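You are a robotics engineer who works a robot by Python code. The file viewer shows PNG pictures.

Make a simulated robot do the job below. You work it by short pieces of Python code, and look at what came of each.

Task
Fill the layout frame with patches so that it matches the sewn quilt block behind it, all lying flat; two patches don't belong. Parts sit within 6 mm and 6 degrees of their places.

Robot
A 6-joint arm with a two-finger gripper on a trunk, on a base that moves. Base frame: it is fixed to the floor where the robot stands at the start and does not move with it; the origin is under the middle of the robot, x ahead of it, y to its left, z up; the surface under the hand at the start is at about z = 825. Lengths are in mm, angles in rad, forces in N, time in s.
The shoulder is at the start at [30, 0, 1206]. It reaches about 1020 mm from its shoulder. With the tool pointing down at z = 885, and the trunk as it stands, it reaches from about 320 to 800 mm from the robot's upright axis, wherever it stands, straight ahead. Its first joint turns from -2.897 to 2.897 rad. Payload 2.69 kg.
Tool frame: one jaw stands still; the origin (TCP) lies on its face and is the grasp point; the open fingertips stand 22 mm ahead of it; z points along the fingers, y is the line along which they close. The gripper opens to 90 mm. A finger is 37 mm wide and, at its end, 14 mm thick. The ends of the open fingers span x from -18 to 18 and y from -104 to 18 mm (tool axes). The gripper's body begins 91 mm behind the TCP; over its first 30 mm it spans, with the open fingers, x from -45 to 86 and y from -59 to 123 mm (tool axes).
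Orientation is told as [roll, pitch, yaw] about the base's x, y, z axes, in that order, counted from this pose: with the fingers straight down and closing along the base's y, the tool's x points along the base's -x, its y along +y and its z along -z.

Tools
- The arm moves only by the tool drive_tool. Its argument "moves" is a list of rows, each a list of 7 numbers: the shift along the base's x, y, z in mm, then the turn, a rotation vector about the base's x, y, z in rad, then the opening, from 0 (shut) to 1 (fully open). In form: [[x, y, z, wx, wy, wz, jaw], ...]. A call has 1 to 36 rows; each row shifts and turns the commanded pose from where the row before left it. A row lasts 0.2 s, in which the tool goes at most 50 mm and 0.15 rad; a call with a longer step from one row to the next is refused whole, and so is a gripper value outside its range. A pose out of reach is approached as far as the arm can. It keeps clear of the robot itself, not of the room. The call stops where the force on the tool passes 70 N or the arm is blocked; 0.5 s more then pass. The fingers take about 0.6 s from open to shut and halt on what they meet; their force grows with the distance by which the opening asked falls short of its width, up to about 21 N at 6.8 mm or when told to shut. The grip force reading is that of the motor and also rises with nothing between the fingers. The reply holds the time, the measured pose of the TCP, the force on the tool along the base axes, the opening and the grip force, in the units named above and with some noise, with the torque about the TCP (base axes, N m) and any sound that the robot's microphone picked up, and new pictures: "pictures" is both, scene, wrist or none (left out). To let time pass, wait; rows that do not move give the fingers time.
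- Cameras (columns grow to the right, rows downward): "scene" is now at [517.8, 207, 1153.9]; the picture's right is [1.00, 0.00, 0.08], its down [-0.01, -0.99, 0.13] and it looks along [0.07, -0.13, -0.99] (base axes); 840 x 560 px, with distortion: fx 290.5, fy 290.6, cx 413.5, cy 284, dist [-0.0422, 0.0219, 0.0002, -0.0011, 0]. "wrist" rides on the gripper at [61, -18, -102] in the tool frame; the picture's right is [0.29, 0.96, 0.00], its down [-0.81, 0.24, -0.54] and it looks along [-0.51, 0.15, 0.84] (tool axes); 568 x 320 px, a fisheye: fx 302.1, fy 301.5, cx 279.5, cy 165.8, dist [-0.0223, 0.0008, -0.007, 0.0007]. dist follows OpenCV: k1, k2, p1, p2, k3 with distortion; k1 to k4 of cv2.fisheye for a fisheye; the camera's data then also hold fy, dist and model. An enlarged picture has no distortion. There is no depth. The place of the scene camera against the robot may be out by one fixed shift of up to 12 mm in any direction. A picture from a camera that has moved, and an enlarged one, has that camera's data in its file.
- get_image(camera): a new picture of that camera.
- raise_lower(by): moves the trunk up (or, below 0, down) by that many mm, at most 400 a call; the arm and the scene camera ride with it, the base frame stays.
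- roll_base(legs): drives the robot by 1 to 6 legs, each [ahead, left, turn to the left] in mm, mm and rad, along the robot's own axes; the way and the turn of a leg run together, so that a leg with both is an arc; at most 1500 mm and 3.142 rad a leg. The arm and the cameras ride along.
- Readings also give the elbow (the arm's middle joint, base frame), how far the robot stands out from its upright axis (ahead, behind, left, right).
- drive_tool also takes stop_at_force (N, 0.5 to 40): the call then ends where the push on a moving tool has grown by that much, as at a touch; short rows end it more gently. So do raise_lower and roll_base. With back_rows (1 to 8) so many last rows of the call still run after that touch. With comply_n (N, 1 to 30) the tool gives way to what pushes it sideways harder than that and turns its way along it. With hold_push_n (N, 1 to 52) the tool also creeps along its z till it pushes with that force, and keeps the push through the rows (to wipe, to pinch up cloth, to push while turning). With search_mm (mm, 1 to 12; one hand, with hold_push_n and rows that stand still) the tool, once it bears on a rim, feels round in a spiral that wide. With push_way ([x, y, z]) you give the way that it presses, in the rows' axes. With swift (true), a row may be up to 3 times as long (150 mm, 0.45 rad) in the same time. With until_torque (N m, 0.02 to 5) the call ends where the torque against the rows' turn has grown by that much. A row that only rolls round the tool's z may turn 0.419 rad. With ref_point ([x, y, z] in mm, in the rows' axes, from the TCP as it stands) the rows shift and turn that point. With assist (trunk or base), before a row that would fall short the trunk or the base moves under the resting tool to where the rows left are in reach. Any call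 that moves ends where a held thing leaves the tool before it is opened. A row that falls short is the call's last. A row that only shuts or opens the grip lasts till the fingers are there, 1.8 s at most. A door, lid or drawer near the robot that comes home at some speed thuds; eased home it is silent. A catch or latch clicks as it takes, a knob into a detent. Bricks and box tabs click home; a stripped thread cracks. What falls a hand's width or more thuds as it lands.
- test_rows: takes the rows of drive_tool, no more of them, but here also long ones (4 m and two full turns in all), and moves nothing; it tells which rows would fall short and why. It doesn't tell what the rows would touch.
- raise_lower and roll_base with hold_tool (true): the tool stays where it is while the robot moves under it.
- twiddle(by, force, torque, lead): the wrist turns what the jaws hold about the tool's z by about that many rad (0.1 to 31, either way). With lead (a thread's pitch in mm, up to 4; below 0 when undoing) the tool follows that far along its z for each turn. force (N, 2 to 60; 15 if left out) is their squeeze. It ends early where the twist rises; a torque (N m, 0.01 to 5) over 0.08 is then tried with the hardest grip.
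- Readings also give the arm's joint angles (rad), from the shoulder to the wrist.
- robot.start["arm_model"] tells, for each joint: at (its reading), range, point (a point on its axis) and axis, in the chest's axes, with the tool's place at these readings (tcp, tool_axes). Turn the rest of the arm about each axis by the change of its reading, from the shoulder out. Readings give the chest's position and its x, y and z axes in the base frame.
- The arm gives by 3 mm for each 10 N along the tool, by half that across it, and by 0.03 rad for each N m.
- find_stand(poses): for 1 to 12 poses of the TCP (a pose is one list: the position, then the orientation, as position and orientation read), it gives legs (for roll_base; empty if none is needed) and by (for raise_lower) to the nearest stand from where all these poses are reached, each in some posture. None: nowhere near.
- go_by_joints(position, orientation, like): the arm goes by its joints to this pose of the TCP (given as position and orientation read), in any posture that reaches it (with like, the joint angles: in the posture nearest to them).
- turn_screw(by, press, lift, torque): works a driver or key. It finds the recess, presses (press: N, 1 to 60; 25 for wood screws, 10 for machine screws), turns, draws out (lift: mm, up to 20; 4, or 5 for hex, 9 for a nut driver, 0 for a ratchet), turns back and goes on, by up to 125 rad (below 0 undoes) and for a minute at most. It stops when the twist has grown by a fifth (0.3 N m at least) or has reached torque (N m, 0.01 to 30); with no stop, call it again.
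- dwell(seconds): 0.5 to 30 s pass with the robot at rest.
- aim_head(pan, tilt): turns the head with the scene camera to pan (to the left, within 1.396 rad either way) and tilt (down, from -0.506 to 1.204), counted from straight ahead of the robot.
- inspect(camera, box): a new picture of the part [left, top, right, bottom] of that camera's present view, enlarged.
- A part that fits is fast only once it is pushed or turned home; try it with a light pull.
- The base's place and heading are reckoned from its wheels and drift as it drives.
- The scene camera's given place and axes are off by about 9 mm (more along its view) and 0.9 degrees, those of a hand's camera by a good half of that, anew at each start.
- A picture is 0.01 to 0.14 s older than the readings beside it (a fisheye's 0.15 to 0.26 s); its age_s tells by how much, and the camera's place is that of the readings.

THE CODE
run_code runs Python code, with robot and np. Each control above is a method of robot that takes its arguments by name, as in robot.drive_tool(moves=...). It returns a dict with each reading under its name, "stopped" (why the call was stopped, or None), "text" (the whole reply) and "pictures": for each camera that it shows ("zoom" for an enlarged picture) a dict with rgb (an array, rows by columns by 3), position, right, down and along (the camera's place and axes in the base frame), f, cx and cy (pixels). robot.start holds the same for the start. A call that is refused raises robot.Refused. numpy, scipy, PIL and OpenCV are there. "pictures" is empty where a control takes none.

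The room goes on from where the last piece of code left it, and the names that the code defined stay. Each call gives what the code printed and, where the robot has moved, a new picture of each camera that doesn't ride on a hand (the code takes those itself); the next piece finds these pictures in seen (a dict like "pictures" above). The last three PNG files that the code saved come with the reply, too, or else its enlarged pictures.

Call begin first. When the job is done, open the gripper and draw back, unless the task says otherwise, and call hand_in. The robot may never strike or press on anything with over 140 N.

Request:
begin()

```text
The code runs in /workdir/runs/start0.
time: 0.0
position: [509.0, 106.7, 1107.1]
orientation: [0.0, 0.002, 0.0]
ft_force: [-0.7, 0.1, -0.5]
ft_torque: [-0.02, 0.03, -0.02]
grip_width: 90.0
grasp_force: 0.1
joint angles: [-0.222, 0.37, 0.0, 1.937, 0.0, 0.833, 0.222]
elbow: [211.4, 40.0, 1568.6]
trunk travel left (down, up): [-275.0, 265.0]
robot x, y, heading: [-2.8, -1.5, 0.002]
stands out: [565.0, 270.0, 270.0, 270.0]
chest position: [3.1, 0.4, 1206.0]
chest axes: [[1.0, 0.0, -0.0027], [0.0, 1.0, -0.0005], [0.0027, 0.0005, 1.0]]
head pan, tilt: [-0.077, 0.133]
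at 0 s; pictures: scene
```

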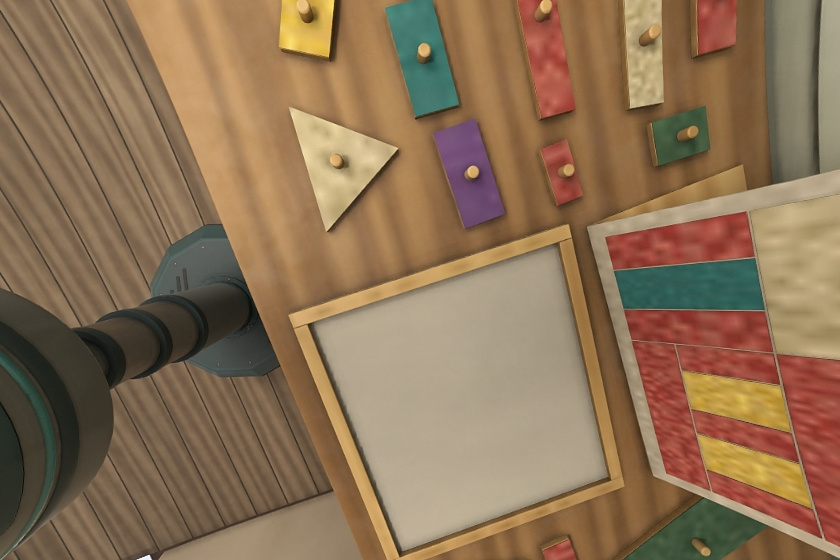

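```python
import pprint
s=robot.start
for k,v in s.items():
    if k not in('pictures','text'): print(k,v)
for c,p in s['pictures'].items():
    print(c,{k:v for k,v in p.items() if k!='rgb'})
from PIL import Image
r=robot.get_image(camera='wrist')
p=r['pictures']['wrist']
print({k:v for k,v in p.items() if k!='rgb'})
Image.fromarray(p['rgb']).resize((1136,640)).save('w.png')
```

```text
stopped None
time 0.0
position [509.0, 106.7, 1107.1]
orientation [0.0, 0.002, 0.0]
ft_force [-0.7, 0.1, -0.5]
ft_torque [-0.02, 0.03, -0.02]
grip_width 90.0
grasp_force 0.1
joint angles [-0.222, 0.37, 0.0, 1.937, 0.0, 0.833, 0.222]
elbow [211.4, 40.0, 1568.6]
trunk travel left (down, up) [-275.0, 265.0]
robot x, y, heading [-2.8, -1.5, 0.002]
stands out [565.0, 270.0, 270.0, 270.0]
chest position [3.1, 0.4, 1206.0]
chest axes [[1.0, 0.0, -0.0027], [0.0, 1.0, -0.0005], [0.0027, 0.0005, 1.0]]
head pan, tilt [-0.077, 0.133]
arm_model {'at': [-0.22078, 0.37018, 0.0, 1.93801, -0.0007, 0.832, 0.22131], 'range': [[-2.86234, 2.86234], [-1.46608, 2.05949], [0.0, 0.0], [0.03491, 2.56563], [-2.86234, 2.86234], [-2.00713, 2.00713], [-3.00197, 3.00197]], 'point': [[27.2, -0.5, -172.4], [26.8, -0.6, 0.7], [69.4, 9.0, 114.3], [204.9, 39.4, 365.1], [317.5, 64.7, 314.1], [501.9, 106.1, 143.4], [502.2, 106.1, 73.4]], 'axis': [[0.0027, 0.0005, -1.0], [-0.219, 0.9757, -0.0001], [0.0, 0.0, 0.0], [-0.219, 0.9757, -0.0001], [0.7241, 0.1625, -0.6703], [-0.2195, 0.9756, -0.0006], [0.0042, 0.0004, -1.0]], 'slides': [False, False, False, False, False, False, False], 'tcp': [502.9, 106.2, -94.6], 'tool_axes': [[-1.0, 0.0, -0.0042], [0.0, 1.0, 0.0004], [0.0042, 0.0004, -1.0]]}
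scene {'position': array([ 517.8,  207. , 1153.9]), 'right': array([0.9972, 0.    , 0.0752]), 'down': array([-0.0099, -0.9912,  0.1318]), 'along': array([ 0.0746, -0.1322, -0.9884]), 'f': 290.5, 'cx': 413.5, 'cy': 284.0, 'fy': 290.6, 'dist': array([-0.0422,  0.0219,  0.0002, -0.0011,  0.    ]), 'model': 'radial', 'age_s': 0.133}
wrist {'position': array([ 447.6,   89.4, 1209.9]), 'right': array([-0.2876,  0.9578, -0.0016]), 'down': array([0.8098, 0.244 , 0.5336]), 'along': array([ 0.5115,  0.1521, -0.8457]), 'f': 302.1, 'cx': 279.5, 'cy': 165.8, 'fy': 301.5, 'dist': array([-0.0223,  0.0008, -0.007 ,  0.0007]), 'model': 'fisheye', 'age_s': 0.21}
{'position': array([ 447.6,   89.4, 1209.9]), 'right': array([-0.2876,  0.9578, -0.0016]), 'down': array([0.8098, 0.244 , 0.5336]), 'along': array([ 0.5115,  0.1521, -0.8457]), 'f': 302.1, 'cx': 279.5, 'cy': 165.8, 'fy': 301.5, 'dist': array([-0.0223,  0.0008, -0.007 ,  0.0007]), 'model': 'fisheye', 'age_s': 0.21}
at 0 s; pictures: w.png
```

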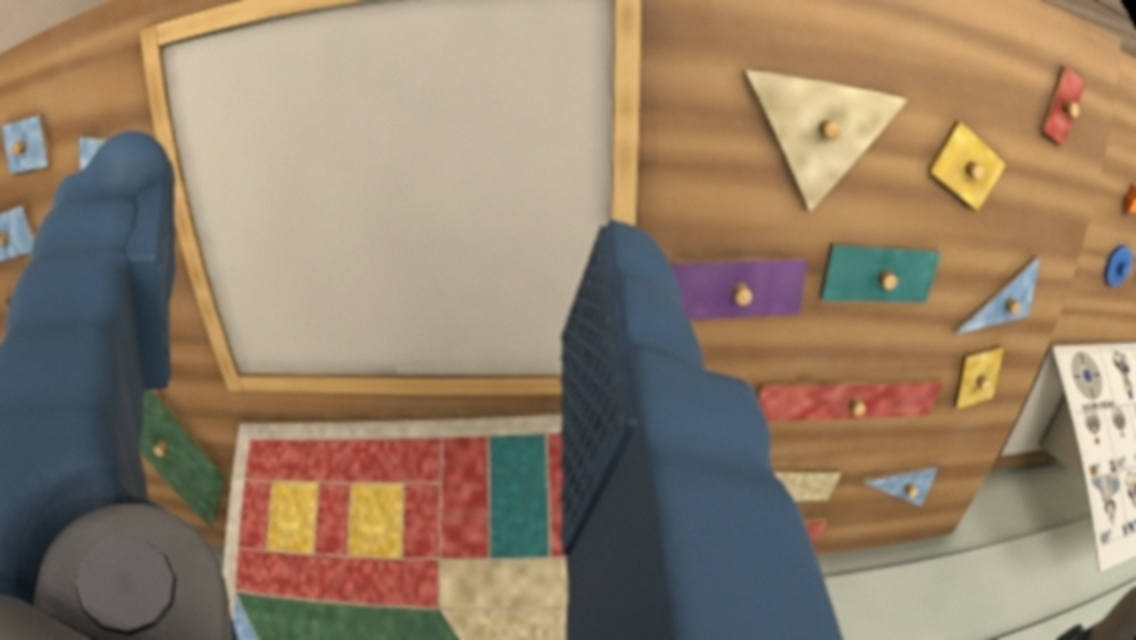

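```python
import cv2, time
from PIL import Image, ImageDraw
def cam_R(p): return np.array([p['right'],p['down'],p['along']],float)
def proj(p,P):
    P=np.asarray(P,float); sh=P.shape[:-1]; P=P.reshape(-1,3)
    Q=(P-np.asarray(p['position']))@cam_R(p).T
    f=p['f']; fy=p.get('fy',f); d=p.get('dist',None); m=p.get('model',None)
    if d is None or m is None:
        x=Q[:,0]/Q[:,2]; y=Q[:,1]/Q[:,2]; bad=Q[:,2]<=1
    elif m=='fisheye':
        r=np.hypot(Q[:,0],Q[:,1])+1e-9; th=np.arctan2(r,Q[:,2])
        td=th*(1+d[0]*th**2+d[1]*th**4+d[2]*th**6+d[3]*th**8)
        x=Q[:,0]/r*td; y=Q[:,1]/r*td; bad=th>1.4
    else:
        z=np.maximum(Q[:,2],1e-3)
        a=Q[:,0]/z; b=Q[:,1]/z; r2=a*a+b*b
        k=1+d[0]*r2+d[1]*r2**2+d[4]*r2**3
        x=a*k+2*d[2]*a*b+d[3]*(r2+2*a*a); y=b*k+d[2]*(r2+2*b*b)+2*d[3]*a*b; bad=(Q[:,2]<=1)|(r2>4)
    uv=np.stack([x*f+p['cx'],y*fy+p['cy']],-1); uv[bad]=-1e4
    return uv.reshape(*sh,2)
def ray(p,uv):
    uv=np.asarray(uv,float).reshape(-1,2)
    f=p['f']; fy=p.get('fy',f); d=p.get('dist',None); m=p.get('model',None)
    x=(uv[:,0]-p['cx'])/f; y=(uv[:,1]-p['cy'])/fy
    if d is None or m is None:
        v=np.stack([x,y,np.ones_like(x)],-1)
    elif m=='fisheye':
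        td=np.hypot(x,y)+1e-12; th=td.copy()
        for i in range(30): th=td/(1+d[0]*th**2+d[1]*th**4+d[2]*th**6+d[3]*th**8)
        v=np.stack([x/td*np.sin(th),y/td*np.sin(th),np.cos(th)],-1)
    else:
        a=x.copy(); b=y.copy()
        for i in range(40):
            r2=a*a+b*b;k=1+d[0]*r2+d[1]*r2**2+d[4]*r2**3
            a=(x-2*d[2]*a*b-d[3]*(r2+2*a*a))/k; b=(y-d[2]*(r2+2*b*b)-2*d[3]*a*b)/k
        v=np.stack([a,b,np.ones_like(a)],-1)
    v=v@cam_R(p); return v/np.linalg.norm(v,axis=1,keepdims=True)
def onz(p,uv,z):
    v=ray(p,uv); o=np.asarray(p['position'],float)
    return o+v*((z-o[2])/v[:,2])[:,None]
def ortho(p,x0,x1,y0,y1,z,s=1.0):
    # image up = +x, image left=+y ; s px per mm
    xs=x1-(np.arange(int((x1-x0)*s))+.5)/s; ys=y1-(np.arange(int((y1-y0)*s))+.5)/s
    X,Y=np.meshgrid(xs,ys,indexing='ij')
    uv=proj(p,np.stack([X,Y,np.full_like(X,z)],-1)).astype(np.float32)
    return cv2.remap(np.ascontiguousarray(p['rgb']),uv[...,0],uv[...,1],cv2.INTER_CUBIC)
def grid(im,x0,x1,y0,y1,s,step=50):
    I=Image.fromarray(im); d=ImageDraw.Draw(I,'RGBA')
    for x in np.arange(np.ceil(x0/step)*step,x1,step):
        r=(x1-x)*s; d.line([(0,r),(I.width,r)],fill=(255,255,255,60)); d.text((2,r),str(int(x)),fill=(0,255,255,255))
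    for y in np.arange(np.ceil(y0/step)*step,y1,step):
        c=(y1-y)*s; d.line([(c,0),(c,I.height)],fill=(255,255,255,60)); d.text((c+2,2),str(int(y)),fill=(0,255,255,255))
    return I
def info(p): return {k:(np.round(v,4).tolist() if isinstance(v,np.ndarray) else v) for k,v in p.items() if k!='rgb'}
S0=s['pictures']['scene']; W0=p
grid(ortho(S0,200,1000,-400,700,825),200,1000,-400,700,1).save('o.png')
r=robot.aim_head(pan=0.0,tilt=0.133)
print(r['text'])
print(info(r['pictures']['scene']))
```

```text
time: 1.1
position: [509.1, 106.2, 1106.9]
orientation: [-0.002, 0.002, 0.0]
ft_force: [-0.2, -0.1, 1.1]
ft_torque: [-0.01, -0.03, 0.01]
grip_width: 90.0
grasp_force: 0.0
joint angles: [-0.22, 0.372, 0.0, 1.937, -0.002, 0.833, 0.22]
elbow: [208.5, 39.5, 1570.1]
trunk travel left (down, up): [-275.0, 265.0]
robot x, y, heading: [-2.8, -1.5, 0.002]
stands out: [566.0, 270.0, 270.0, 270.0]
chest position: [3.2, 0.4, 1206.0]
chest axes: [[1.0, 0.0, -0.0027], [0.0, 1.0, -0.0005], [0.0027, 0.0005, 1.0]]
head pan, tilt: [0.002, 0.133]
{'position': [509.0, 206.6, 1153.3], 'right': [1.0, 0.0, -0.0033], 'down': [0.0004, -0.9911, 0.1328], 'along': [-0.0033, -0.1328, -0.9911], 'f': 290.5, 'cx': 413.5, 'cy': 284.0, 'fy': 290.6, 'dist': [-0.0422, 0.0219, 0.0002, -0.0011, 0.0], 'model': 'radial', 'age_s': 0.113}
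at 1 s; pictures: scene, o.png
```

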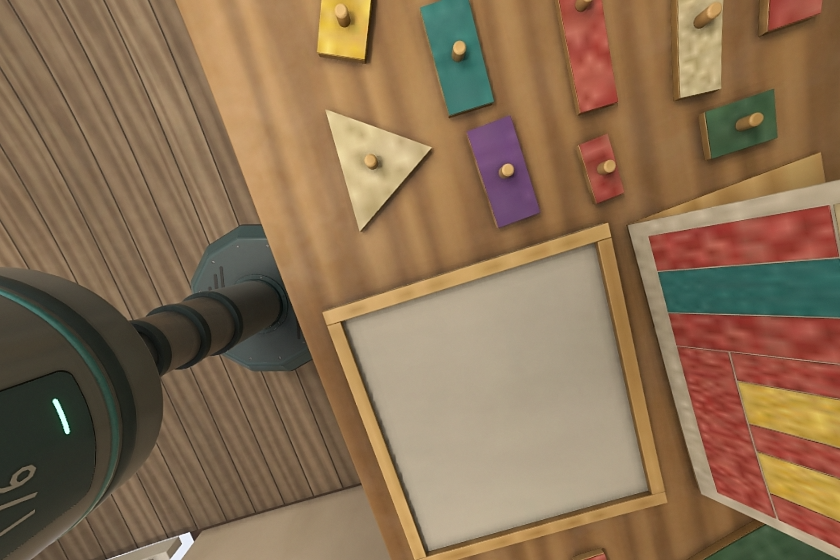

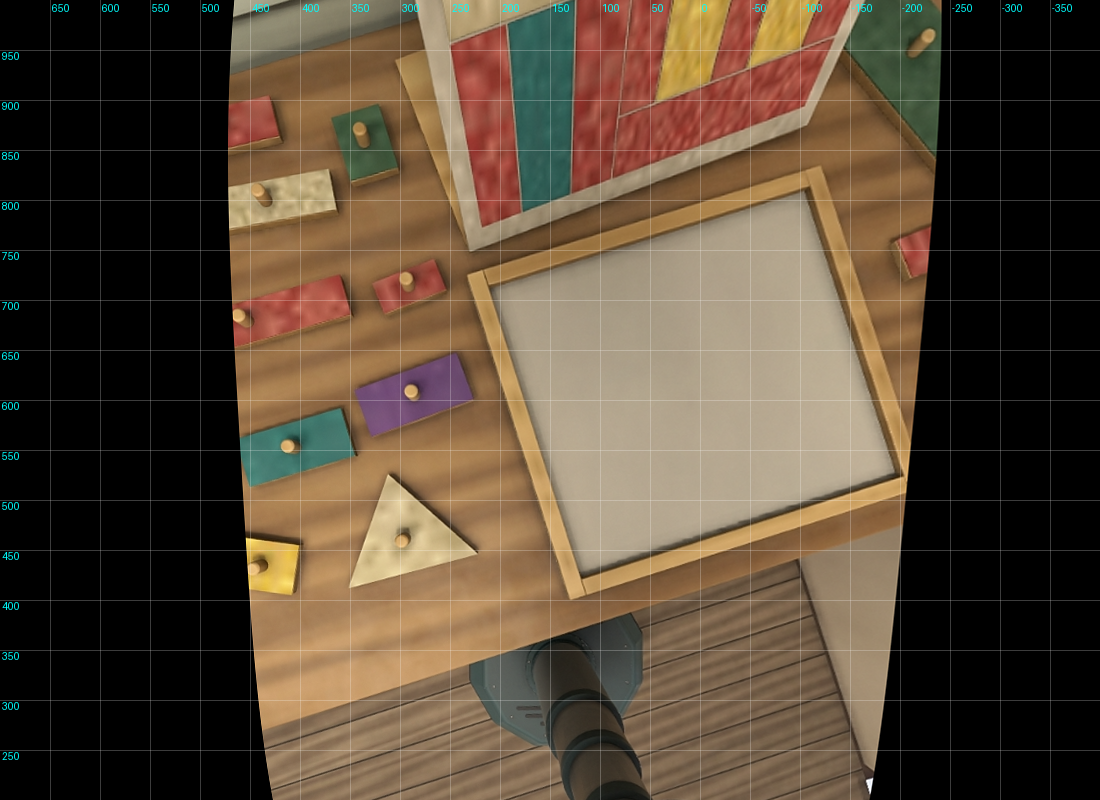

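```python
S1=r['pictures']['scene']
r=robot.drive_tool(moves=[[-15,0,40,0,0,0,1]]*3,pictures='both')
print(r['text'])
for c in r['pictures']: print(c,info(r['pictures'][c]))
Image.fromarray(r['pictures']['wrist']['rgb']).resize((1136,640)).save('w.png')
```

```text
time: 2.8
position: [461.3, 108.0, 1228.3]
orientation: [-0.002, 0.002, 0.0]
ft_force: [0.6, 1.0, -0.8]
ft_torque: [0.0, 0.0, 0.0]
grip_width: 90.0
grasp_force: 0.1
joint angles: [-0.246, 0.127, 0.0, 1.915, 0.0, 1.098, 0.248]
elbow: [117.6, 24.4, 1604.0]
joints allow a turn about the tool's z of: [2.618, -3.142]
trunk travel left (down, up): [-275.0, 265.0]
robot x, y, heading: [-2.8, -1.5, 0.002]
stands out: [515.0, 270.0, 270.0, 270.0]
chest position: [1.5, 0.0, 1206.0]
chest axes: [[1.0, 0.0, -0.0021], [0.0, 1.0, -0.0004], [0.0021, 0.0004, 1.0]]
head pan, tilt: [0.002, 0.133]
scene {'position': [461.3, 208.1, 1274.8], 'right': [1.0, 0.0, -0.0029], 'down': [0.0004, -0.9912, 0.1326], 'along': [-0.0029, -0.1326, -0.9912], 'f': 290.5, 'cx': 413.5, 'cy': 284.0, 'fy': 290.6, 'dist': [-0.0422, 0.0219, 0.0002, -0.0011, 0.0], 'model': 'radial', 'age_s': 0.114}
wrist {'position': [400.4, 89.8, 1331.0], 'right': [-0.2886, 0.9574, 0.0], 'down': [0.8093, 0.2439, 0.5344], 'along': [0.5117, 0.1542, -0.8452], 'f': 302.1, 'cx': 279.5, 'cy': 165.8, 'fy': 301.5, 'dist': [-0.0223, 0.0008, -0.007, 0.0007], 'model': 'fisheye', 'age_s': 0.224}
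at 3 s; pictures: scene, w.png
```

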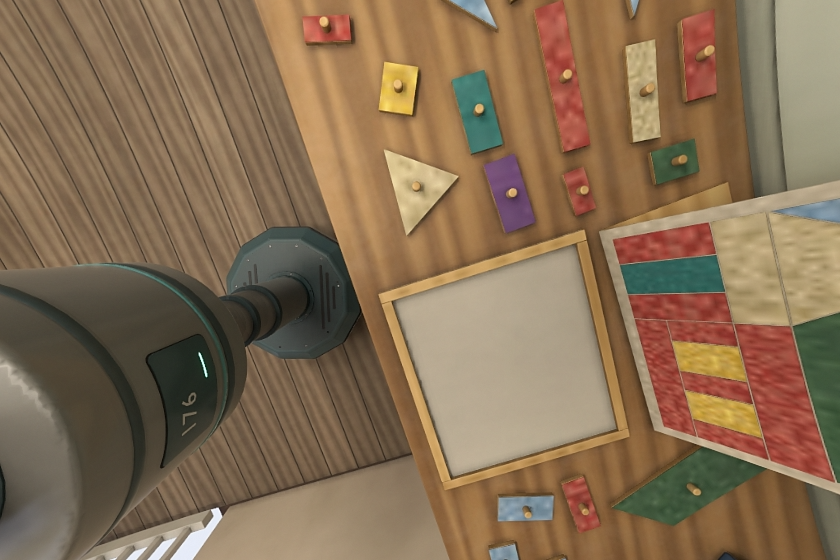

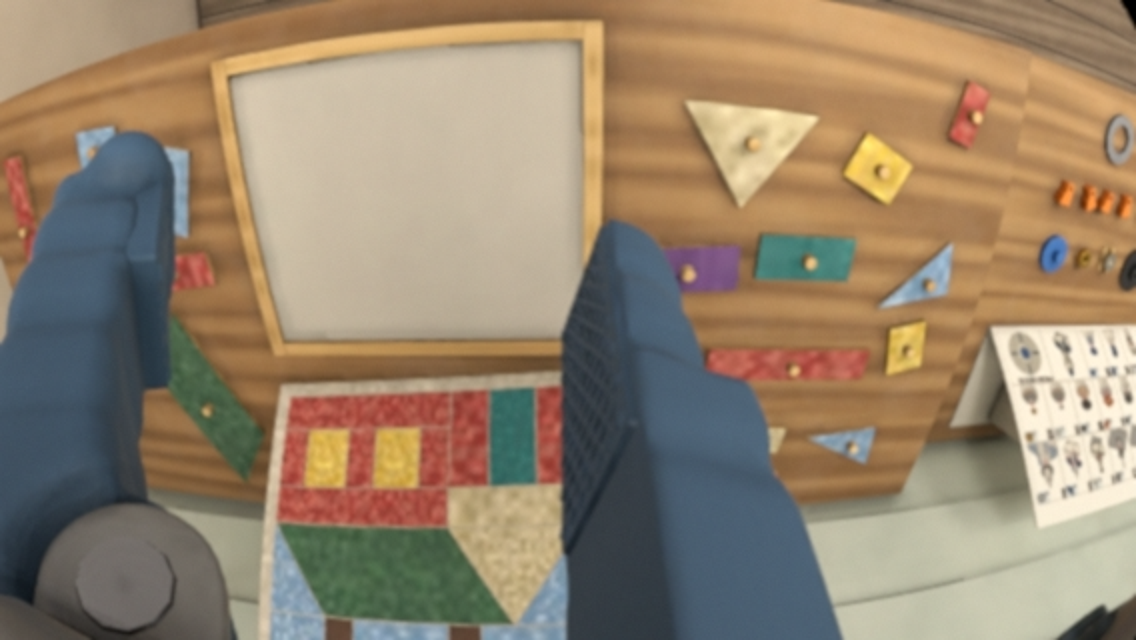

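```python
S2=r['pictures']['scene']; W2=r['pictures']['wrist']
r=robot.aim_head(pan=-0.85,tilt=0.1)
S3=r['pictures']['scene']; print(info(S3)); print(r['position'])
```

```text
{'position': [549.4, 211.9, 1314.6], 'right': [0.6616, 0.0008, 0.7498], 'down': [-0.075, -0.9949, 0.0672], 'along': [0.7461, -0.1006, -0.6582], 'f': 290.5, 'cx': 413.5, 'cy': 284.0, 'fy': 290.6, 'dist': [-0.0422, 0.0219, 0.0002, -0.0011, 0.0], 'model': 'radial', 'age_s': 0.112}
[461.4, 108.0, 1228.2]
at 4 s; pictures: scene
```

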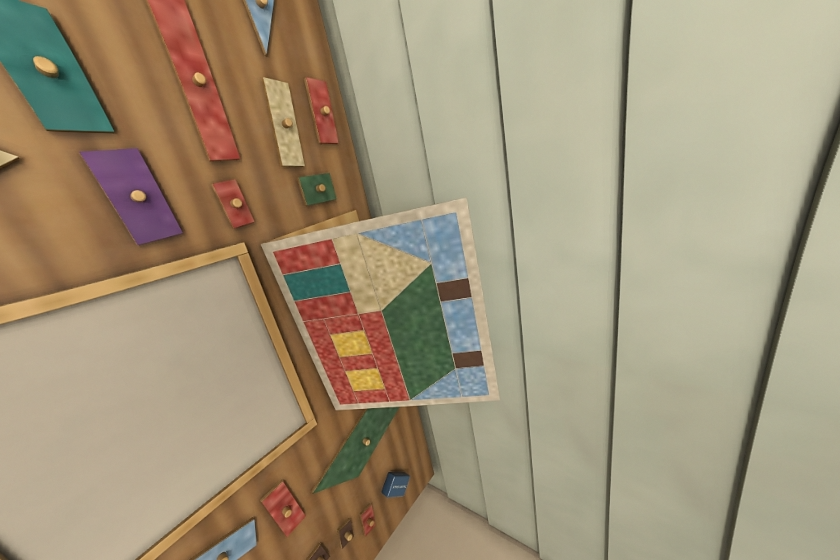

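```python
r=robot.inspect(camera='scene',box=[250,185,520,420])
Z0=r['pictures']['zoom']; print(info(Z0),Z0['rgb'].shape)
Image.fromarray(Z0['rgb']).save('z.png')
```

```text
{'position': [549.4, 211.9, 1314.6], 'right': [0.6616, 0.0008, 0.7498], 'down': [-0.075, -0.9949, 0.0672], 'along': [0.7461, -0.1006, -0.6582], 'f': 687.6, 'cx': 488.4, 'cy': 237.4, 'age_s': 0.112} (564, 840, 3)
at 4 s; pictures: z.png
```

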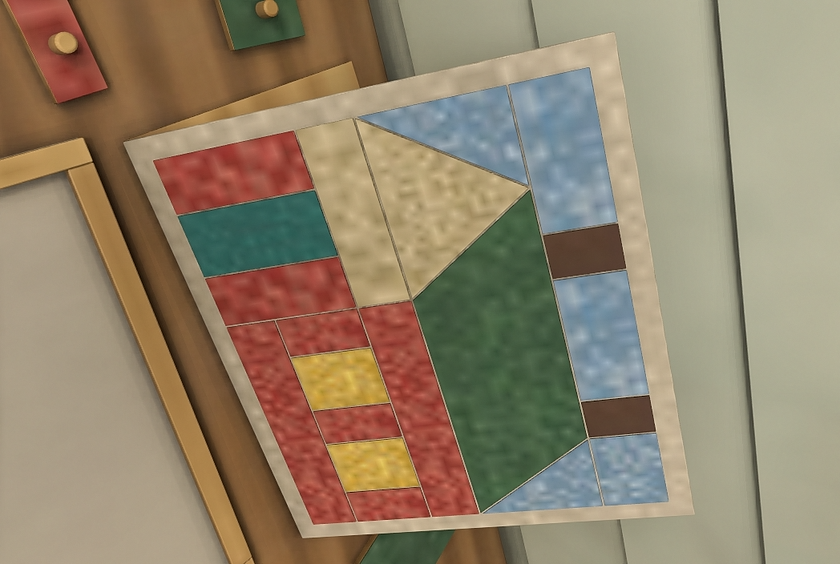

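```python
src=np.float32([[590.5,67],[669,502],[314,525],[153,160]])
N=900; M=50
dst=np.float32([[M,M],[M+N,M],[M+N,M+N],[M,M+N]])
Hq=cv2.getPerspectiveTransform(src,dst)
Q=cv2.warpPerspective(Z0['rgb'],Hq,(N+2*M,N+2*M),flags=cv2.INTER_CUBIC)
Image.fromarray(Q).save('q.png')
r=robot.aim_head(pan=-0.2,tilt=0.75)
S4=r['pictures']['scene']; print(info(S4))
```

```text
{'position': [481.8, 138.5, 1292.8], 'right': [0.9803, 0.0002, 0.1975], 'down': [-0.1346, -0.7311, 0.6689], 'along': [0.1445, -0.6823, -0.7166], 'f': 290.5, 'cx': 413.5, 'cy': 284.0, 'fy': 290.6, 'dist': [-0.0422, 0.0219, 0.0002, -0.0011, 0.0], 'model': 'radial', 'age_s': 0.138}
at 6 s; pictures: scene, q.png
```

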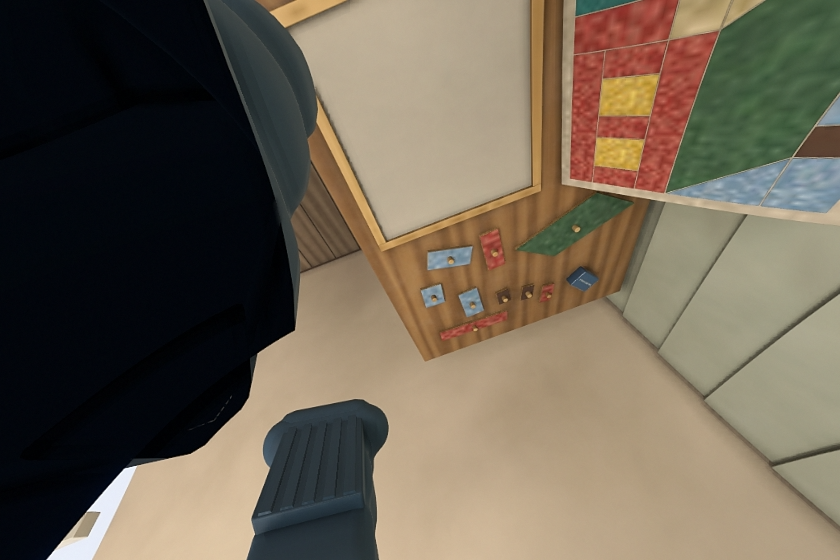

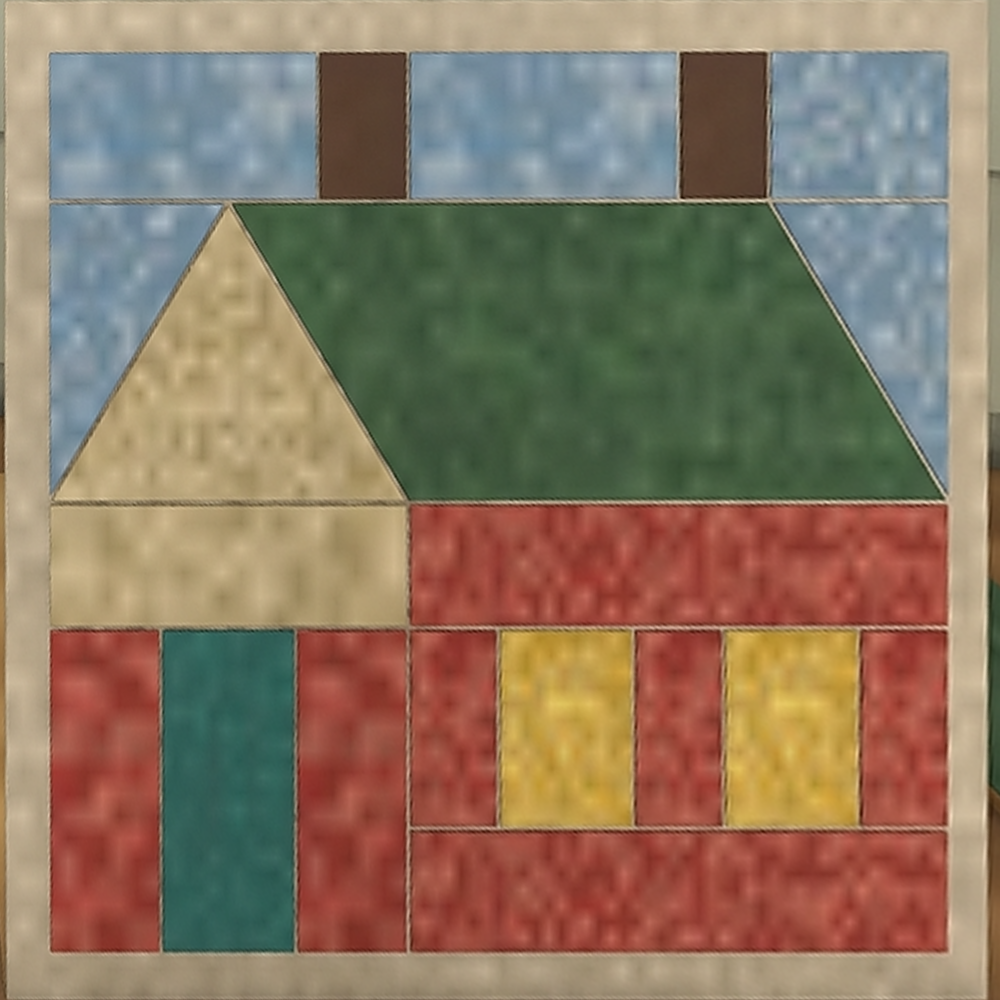

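```python
from scipy.spatial.transform import Rotation as Rot
R0=np.diag([-1.,1,-1])
def Rtool(o): return Rot.from_euler('xyz',o).as_matrix()@R0
r=robot.aim_head(pan=0.0,tilt=0.133)
print(r['text'])
last=r
def st():
    global last
    last=robot.dwell(seconds=0.5); return last
# commanded pose tracking
cmd_p=np.array([509.0-45,106.7,1107.1+120]); cmd_R=Rtool([0,0,0])
t0=time.time()
r=robot.get_image(camera='scene'); print(r.keys(), time.time()-t0)
print(r['text'])
for rows in ([[0,-300,0,0,0,0,1]],[[0,300,0,0,0,0,1]],[[200,300,-100,0,0,0,1]],[[150,-450,-100,0,0,0,1]],[[0,0,0,0,0,2.5,1]],[[0,0,0,0,0,-2.5,1]]):
    print(rows, robot.test_rows(moves=rows)['text'])
```

```text
time: 7.2
position: [461.4, 108.0, 1228.2]
orientation: [-0.002, 0.002, 0.0]
ft_force: [-0.2, 0.1, 0.2]
ft_torque: [-0.01, -0.02, -0.01]
grip_width: 90.0
grasp_force: 0.0
joint angles: [-0.246, 0.127, 0.0, 1.915, 0.0, 1.1, 0.248]
elbow: [117.6, 24.4, 1604.0]
trunk travel left (down, up): [-275.0, 265.0]
robot x, y, heading: [-2.8, -1.5, 0.002]
stands out: [515.0, 270.0, 270.0, 270.0]
chest position: [1.6, 0.0, 1206.0]
chest axes: [[1.0, 0.0, -0.0022], [0.0, 1.0, -0.0004], [0.0022, 0.0004, 1.0]]
head pan, tilt: [0.002, 0.133]
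dict_keys(['stopped', 'text', 'taken', 'pictures']) 1.755002737045288
taken
[[0, -300, 0, 0, 0, 0, 1]] every row is in reach
[[0, 300, 0, 0, 0, 0, 1]] every row is in reach
[[200, 300, -100, 0, 0, 0, 1]] every row is in reach
[[150, -450, -100, 0, 0, 0, 1]] every row is in reach
[[0, 0, 0, 0, 0, 2.5, 1]] every row is in reach
[[0, 0, 0, 0, 0, -2.5, 1]] every row is in reach
at 7 s; pictures: scene
```

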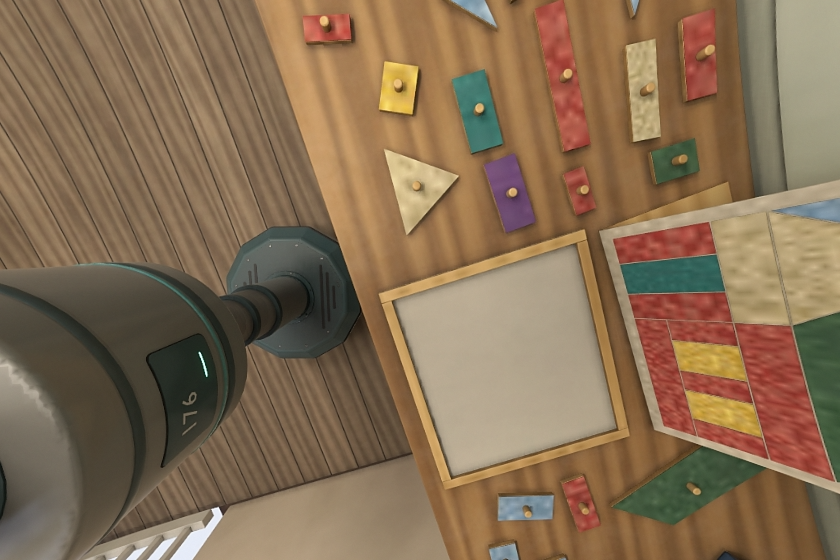

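```python
JAW=1.0
def pose(r): return np.array(r['position'],float), Rtool(r['orientation'])
def yaw_of(r): return r['orientation'][2]
def drive(rows,**k):
    global last
    last=robot.drive_tool(moves=[[float(a) for a in x] for x in rows],**k)
    if last['stopped']: print('STOPPED:',last['stopped'])
    return last
def wrap(a): return (a+np.pi)%(2*np.pi)-np.pi
def mkrows(dp,w,jaw,vmax=40,wmax=0.13,ease=True):
    dp=np.asarray(dp,float); w=np.asarray(w,float)
    n=max(1,int(np.ceil(max(np.linalg.norm(dp)/vmax,np.linalg.norm(w)/wmax))))
    wt=np.ones(n)
    if ease and n>1: wt=np.r_[0.5,np.ones(n),0.5]
    wt=wt/wt.sum()
    return [[*(dp*a),*(w*a),jaw] for a in wt]
def goto(p=None,yaw=None,jaw=None,vmax=40,wmax=0.13,level=True,dyaw=None,**k):
    global JAW
    if jaw is not None: JAW=jaw
    p0,Rc=pose(last); y0=yaw_of(last)
    p=p0 if p is None else np.asarray(p,float)
    if dyaw is None: dyaw=0 if yaw is None else wrap(yaw-y0)
    rows=mkrows(p-p0,[0,0,dyaw],JAW,vmax,wmax)
    if level:
        e=Rot.from_matrix(Rtool([0,0,y0])@Rc.T).as_rotvec()
        if np.linalg.norm(e)>0.0025: rows=[[0,0,0,e[0],e[1],0,JAW]]+rows
    while rows:
        drive(rows[:36],**k); rows=rows[36:]
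        if last['stopped']: break
    return last
VIEWS=[]
def snap(wrist=True,keep=True):
    r=st()
    v={'pos':np.array(r['position']),'ori':np.array(r['orientation']),'base':r['robot x, y, heading'],'q':r['joint angles'],'head':r['head pan, tilt']}
    v['scene']=robot.get_image(camera='scene')['pictures']['scene']
    if wrist: v['wrist']=robot.get_image(camera='wrist')['pictures']['wrist']
    if keep: VIEWS.append(v)
    return v
st()
snap()
goto([620,-330,1200],0.0); v=snap(); print(last['position'],last['orientation'])
Image.fromarray(v['scene']['rgb']).save('a.png')
goto([480,350,1200],0.0); v=snap(); print(last['position'],last['orientation'])
```

```text
[623.9, -331.0, 1199.4] [0.0, 0.002, 0.0]
[476.1, 348.8, 1202.2] [-0.002, 0.002, 0.0]
at 19 s; pictures: scene, a.png
```

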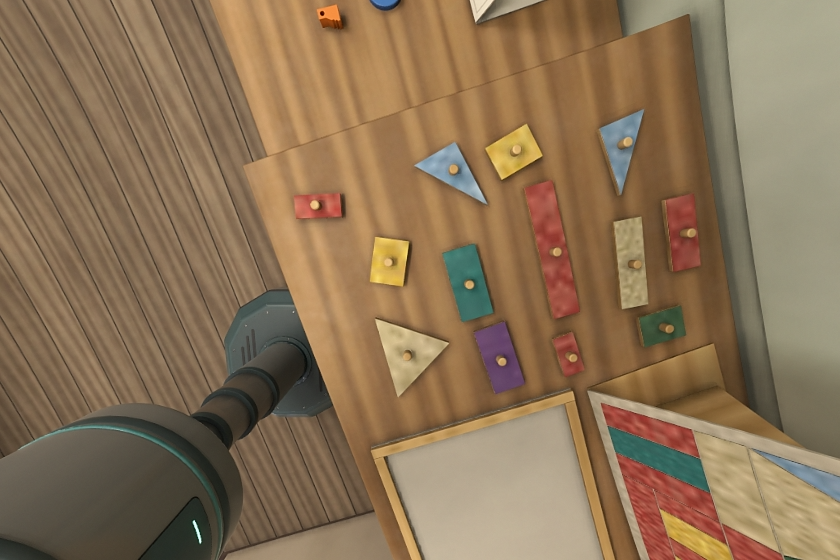

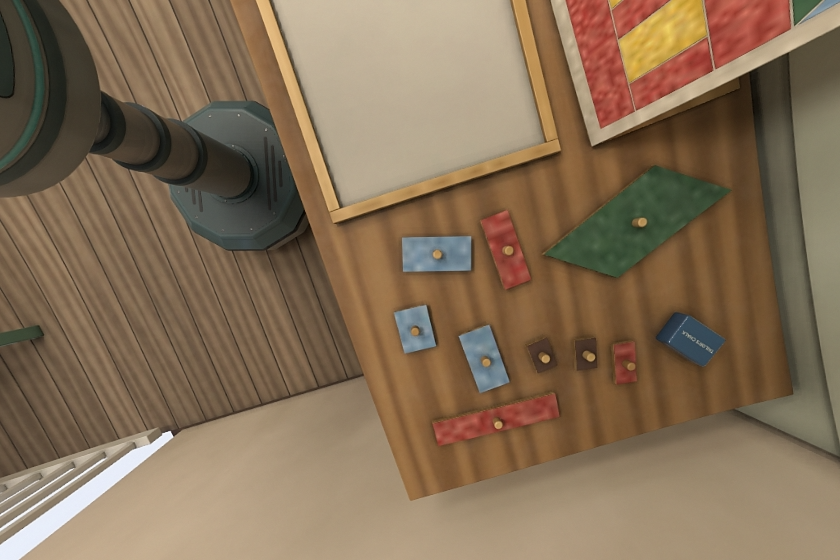

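```python
def view_at(cx,cy,z,yaw,**k):
    # put the camera over (cx,cy)
    off=Rot.from_euler('z',yaw).apply([0,75,0])
    goto([cx-off[0],cy-off[1],z],yaw,**k)
    v=snap(); print(last['position'],last['orientation'],last['joint angles'])
    return v
view_at(560,400,1060,0.3)
view_at(560,400,1060,1.3)
view_at(560,400,1060,2.3)
view_at(560,380,1120,0.8)
view_at(560,400,1060,-0.7)
view_at(560,400,1060,-1.5)
ims=[v['scene']['rgb'] for v in VIEWS[-6:]]
Image.fromarray(np.vstack([np.hstack(ims[i:i+2]) for i in (0,2,4)])).resize((1260,1260)).save('a.png')
```

```text
[585.9, 328.7, 1057.5] [0.001, 0.0, 0.301] [-0.534, 0.756, 0.0, 1.405, -0.002, 0.977, 0.234]
[630.6, 379.6, 1061.1] [0.002, -0.005, 1.299] [-0.564, 0.922, 0.0, 1.073, 0.005, 1.14, -0.738]
[616.0, 449.2, 1060.1] [0.006, 0.003, 2.293] [-0.656, 1.019, 0.0, 0.876, -0.005, 1.244, -1.637]
[611.5, 327.1, 1120.0] [-0.001, -0.002, 0.809] [-0.515, 0.745, 0.0, 1.244, -0.003, 1.145, -0.293]
[513.3, 342.7, 1059.7] [-0.006, -0.001, -0.703] [-0.621, 0.646, 0.0, 1.613, -0.005, 0.887, 1.326]
[482.0, 396.6, 1060.5] [-0.001, -0.003, -1.497] [-0.719, 0.661, 0.0, 1.58, -0.003, 0.899, 2.218]
at 38 s; pictures: scene, a.png
```

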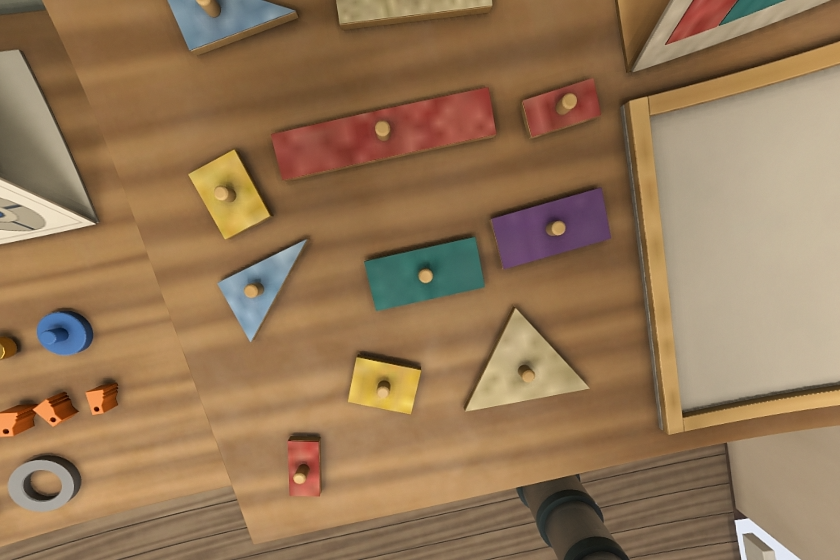

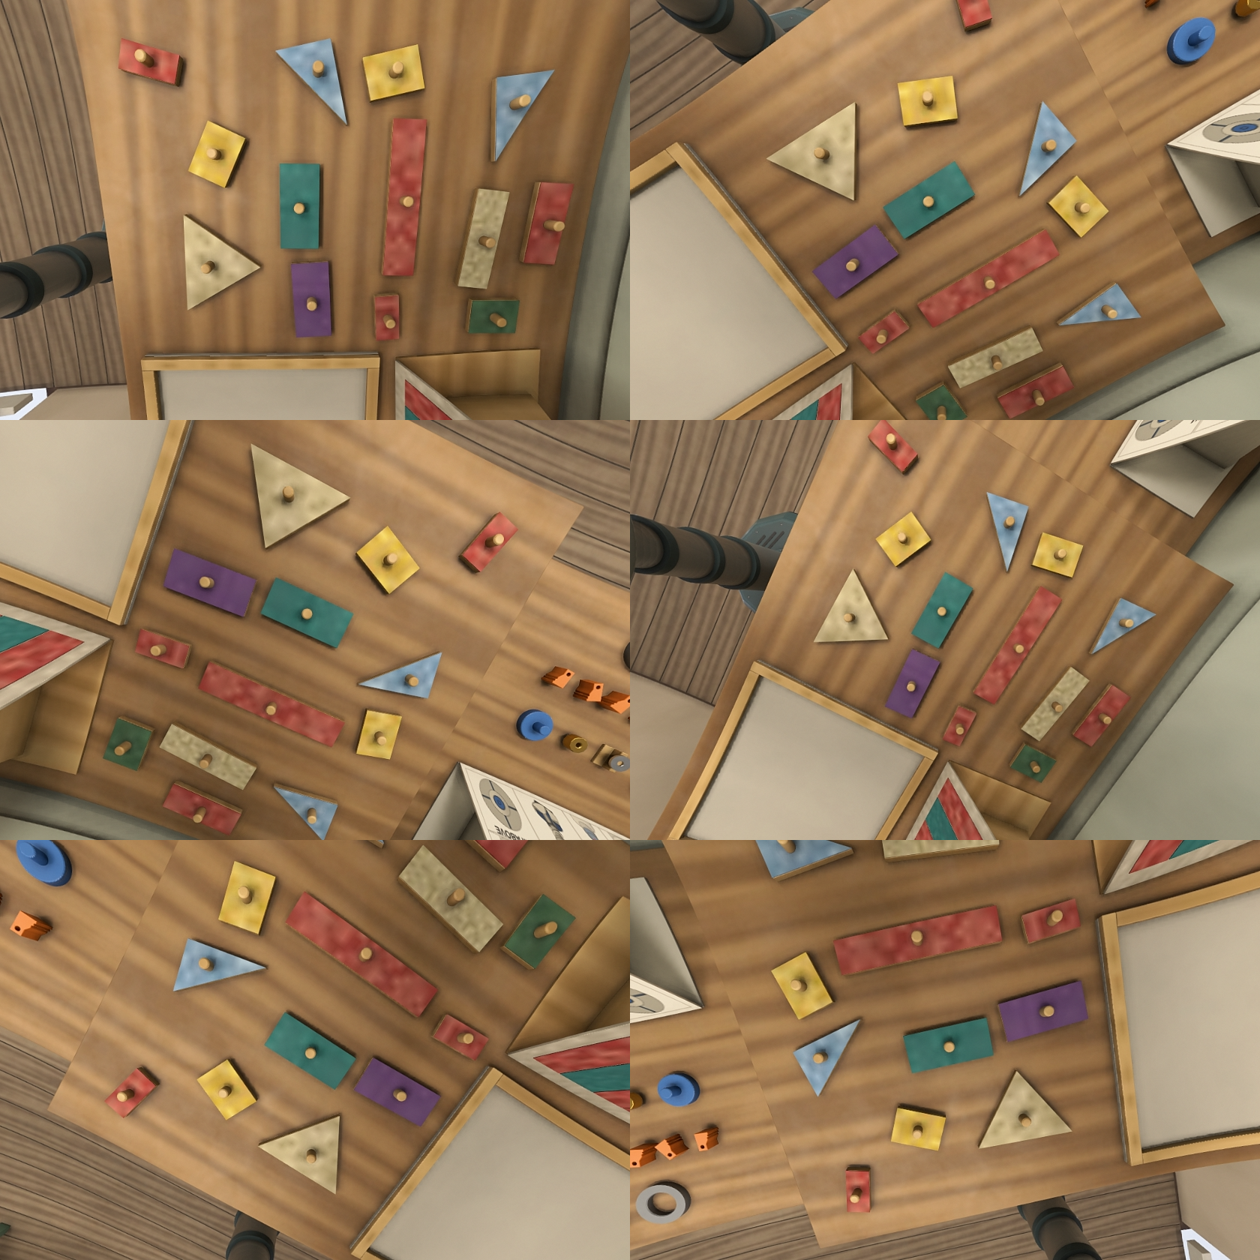

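```python
grid(ortho(VIEWS[3]['scene'],280,950,180,680,833,1.6),280,950,180,680,1.6).save('a.png')
grid(ortho(VIEWS[1]['scene'],480,1050,-560,-100,833,1.8),480,1050,-560,-100,1.8).save('b.png')
r=robot.inspect(camera='scene',box=[270,400,400,510])
Image.fromarray(r['pictures']['zoom']['rgb']).save('z.png')
for v in VIEWS:
    Rt=Rtool(v['ori']); p=v['scene']
    print(np.round(Rt.T@(p['position']-v['pos']),2), np.round(Rot.from_matrix(Rt.T@cam_R(p).T).as_rotvec(),4))
```

```text
[-1.0000e-02  1.0001e+02 -4.6700e+01] [ 1.7000e-03 -2.0610e-01  3.1348e+00]
[  0.69 100.   -47.  ] [ 2.1000e-03 -2.0700e-01  3.1347e+00]
[  0.59  99.11 -45.4 ] [ 1.8000e-03 -2.0700e-01  3.1347e+00]
[  0.82  98.93 -46.  ] [-1.1000e-03  2.1040e-01 -3.1338e+00]
[ -0.15  99.83 -44.8 ] [ 8.0000e-04 -2.0870e-01  3.1346e+00]
[  0.22 100.04 -46.6 ] [ 0.0034 -0.2096  3.132 ]
[ -0.89  99.81 -45.4 ] [-1.800e-03  2.107e-01 -3.134e+00]
[  1.07 100.5  -45.4 ] [-8.0000e-04 -2.0850e-01  3.1342e+00]
[ -0.29 101.02 -45.8 ] [ 4.0000e-04 -2.0550e-01  3.1336e+00]
at 38 s; pictures: a.png, b.png, z.png
```

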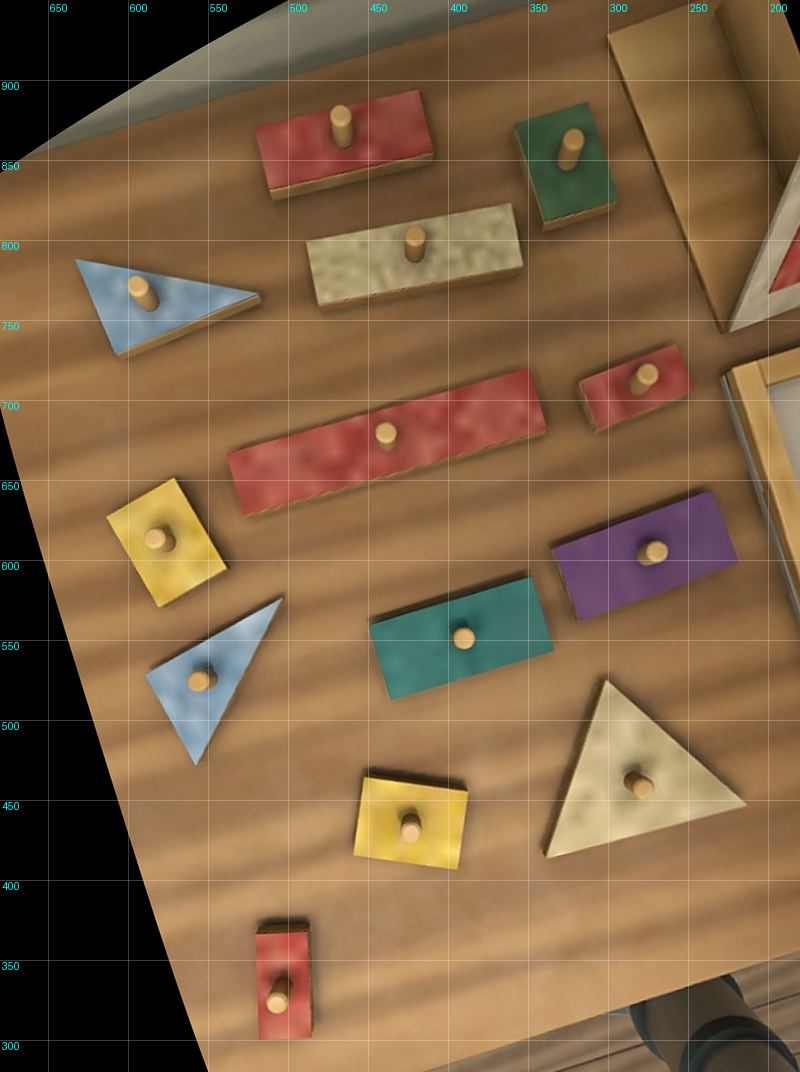

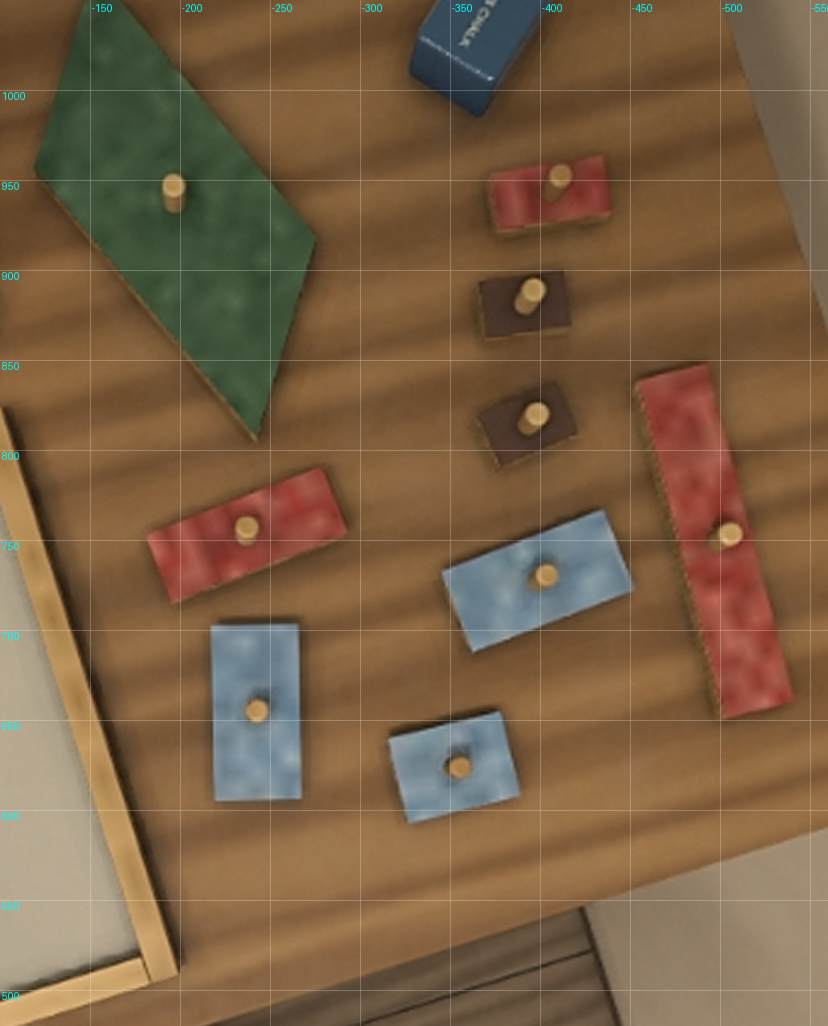

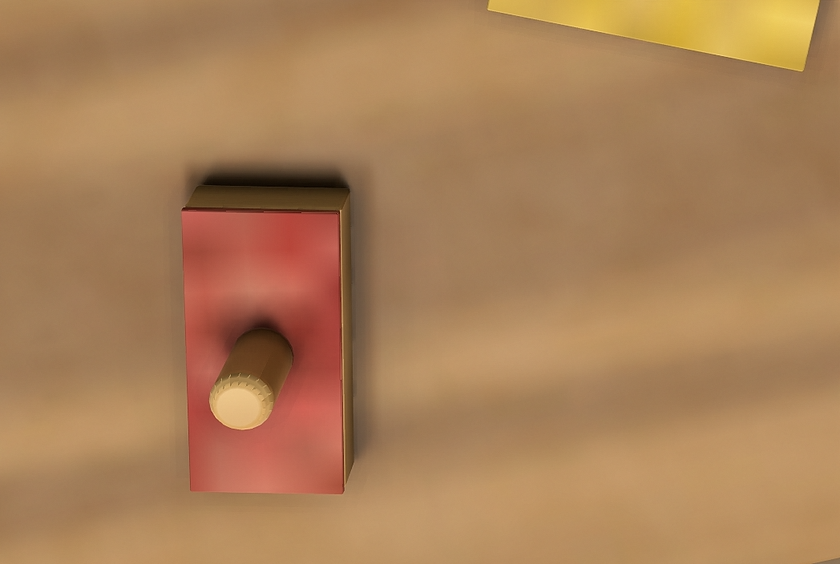

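```python
from scipy.optimize import least_squares
from scipy import ndimage as ndi
A=dict(redD1=[(255,127),(417,90),(433,152),(271,189)],greenX=[(514,124),(587,102),(617,201),(542,222)],creamS=[(307,241),(511,204),(523,265),(319,305)],blueT1=[(76,259),(259,294),(116,355)],redL1=[(226,454),(529,368),(547,431),(244,517)],redS1=[(580,382),(676,345),(693,391),(597,428)],yel1=[(107,516),(174,478),(227,568),(160,607)],purple=[(553,549),(710,490),(738,561),(580,620)],teal=[(370,625),(531,576),(553,650),(391,699)],blueT2=[(147,674),(283,598),(196,765)],yel2=[(364,777),(468,791),(457,869),(353,855)],creamT=[(606,680),(746,804),(547,858)],redS2=[(256,933),(308,932),(311,1037),(259,1039)])
B=dict(green=[(35,168),(96,-35),(316,238),(257,439)],redS3=[(488,173),(603,156),(611,212),(496,229)],brown1=[(479,281),(564,270),(571,325),(486,337)],brown2=[(477,412),(557,381),(578,433),(498,465)],redD2=[(147,535),(321,466),(348,532),(174,602)],blueA=[(443,572),(603,510),(633,590),(473,652)],redL2=[(636,380),(707,364),(793,702),(722,718)],blueB=[(211,626),(298,624),(301,798),(215,800)],blueC=[(389,738),(499,711),(520,795),(409,823)])
def ccw(P):
    P=np.array(P,float); a=np.sum(P[:,0]*np.roll(P[:,1],-1)-P[:,1]*np.roll(P[:,0],-1))
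    return P if a>0 else P[::-1].copy()
POLY={k:ccw([(950-r_/1.6,680-c/1.6) for c,r_ in v]) for k,v in A.items()}
POLY.update({k:ccw([(1050-r_/1.8,-100-c/1.8) for c,r_ in v]) for k,v in B.items()})
def corr(p,c):
    R=cam_R(p); q=dict(p)
    q['position']=np.asarray(p['position'])+R.T@c[:3]+(c[6:9] if len(c)>6 else 0)
    R2=(R.T@Rot.from_rotvec(c[3:6]).as_matrix()).T
    q['right'],q['down'],q['along']=R2; return q
def colmask(im,name):
    h=cv2.cvtColor(im,cv2.COLOR_RGB2HSV).astype(int); H=h[...,0]*2;S=h[...,1];V=h[...,2]
    if name.startswith('red'): return ((H<14)|(H>340))&(S>90)
    if name.startswith('blue'): return (H>180)&(H<240)
    if name.startswith('teal'): return (H>140)&(H<200)
    if name.startswith('green'): return (H>80)&(H<170)
    if name.startswith('purple'): return (H>250)&(H<320)
    if name.startswith('yel'): return (H>39)&(H<60)&(S>110)
    return None
obs=[]
for i,v in enumerate(VIEWS):
    p=v['scene']
    for k,P in POLY.items():
        c=P.mean(0); uv=proj(p,np.c_[P,np.full(len(P),833)])
        if uv.min()<15 or uv[:,0].max()>825 or uv[:,1].max()>545: continue
        m=colmask(ortho(p,c[0]-140,c[0]+140,c[1]-140,c[1]+140,833),k)
        if m is None: continue
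        m=ndi.binary_opening(m,iterations=1); L,n=ndi.label(m); best=None
        ar=cv2.contourArea(P.astype(np.float32))
        for j in range(1,n+1):
            pts=np.argwhere(L==j).astype(np.float32)
            if len(pts)<0.5*ar: continue
            hull=cv2.convexHull(pts); mo=cv2.moments(hull)
            cc=np.array([c[0]+140-mo['m10']/mo['m00']-.5,c[1]+140-mo['m01']/mo['m00']-.5])
            if np.linalg.norm(cc-c)<35 and 0.75<mo['m00']/ar<1.25: best=cc
        if best is not None: obs.append((i,k,proj(p,[*best,833])))
names=sorted({o[1] for o in obs}); print(len(obs),names)
def res(x):
    c=x[:6]; z=x[6]; out=[]
    ps=[corr(v['scene'],c) for v in VIEWS]
    for i,k,uv in obs:
        j=names.index(k); out.append(onz(ps[i],uv,z)[0,:2]-x[7+2*j:9+2*j])
    return np.r_[np.concatenate(out),c[:3]/20]
x0=np.r_[np.zeros(6),833,np.concatenate([POLY[k].mean(0) for k in names])]
sol=least_squares(res,x0,loss='soft_l1',x_scale='jac'); print(sol.x[:7],np.std(sol.fun))
e=sol.fun[:-3].reshape(-1,2)
for i in range(len(VIEWS)): 
    m=[o[0]==i for o in obs]; print(i,sum(m),e[m].mean(0).round(2),e[m].std(0).round(2))
for v in VIEWS:
    Rt=Rtool(v['ori']); p=v['wrist']
    print(np.round(Rt.T@(p['position']-v['pos']),2), np.round(Rot.from_matrix(Rt.T@cam_R(p).T).as_rotvec(),4))
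```

```text
82 ['blueA', 'blueB', 'blueC', 'blueT1', 'blueT2', 'green', 'greenX', 'purple', 'redD1', 'redD2', 'redL1', 'redL2', 'redS1', 'redS2', 'redS3', 'teal', 'yel1', 'yel2']
[-5.84470277e-01  1.52744646e+00  2.91457131e+00 -8.02051225e-03
  8.59374531e-03  2.34550113e-03  8.39704057e+02] 0.25406887886034213
0 9 [-0.32 -0.2 ] [0.49 0.36]
1 7 [0.2  0.15] [0.57 0.41]
2 11 [0.03 0.13] [0.14 0.12]
3 11 [0.06 0.03] [0.08 0.13]
4 8 [ 0.1  -0.11] [0.05 0.07]
5 9 [-0.03  0.04] [0.1  0.25]
6 10 [-0.04 -0.01] [0.05 0.04]
7 9 [ 0.09 -0.02] [0.1  0.11]
8 8 [-0.04 -0.04] [0.09 0.08]
[  61.11  -18.41 -102.54] [-0.4868 -0.36    1.2422]
[  62.51  -16.6  -102.98] [-0.4861 -0.361   1.2427]
[  61.6   -19.   -101.64] [-0.486  -0.3617  1.2426]
[  62.14  -18.93 -101.92] [-0.4845 -0.362   1.2418]
[  60.5   -17.42 -100.84] [-0.4848 -0.3625  1.2403]
[  60.25  -17.34 -104.03] [-0.4825 -0.3595  1.2383]
[  59.64  -18.35 -102.6 ] [-0.4839 -0.3634  1.2445]
[  61.5   -17.17 -102.86] [-0.4859 -0.3625  1.2415]
[  60.28  -16.68 -102.16] [-0.4882 -0.3604  1.2408]
at 38 s; pictures: none, as the robot has not moved
```

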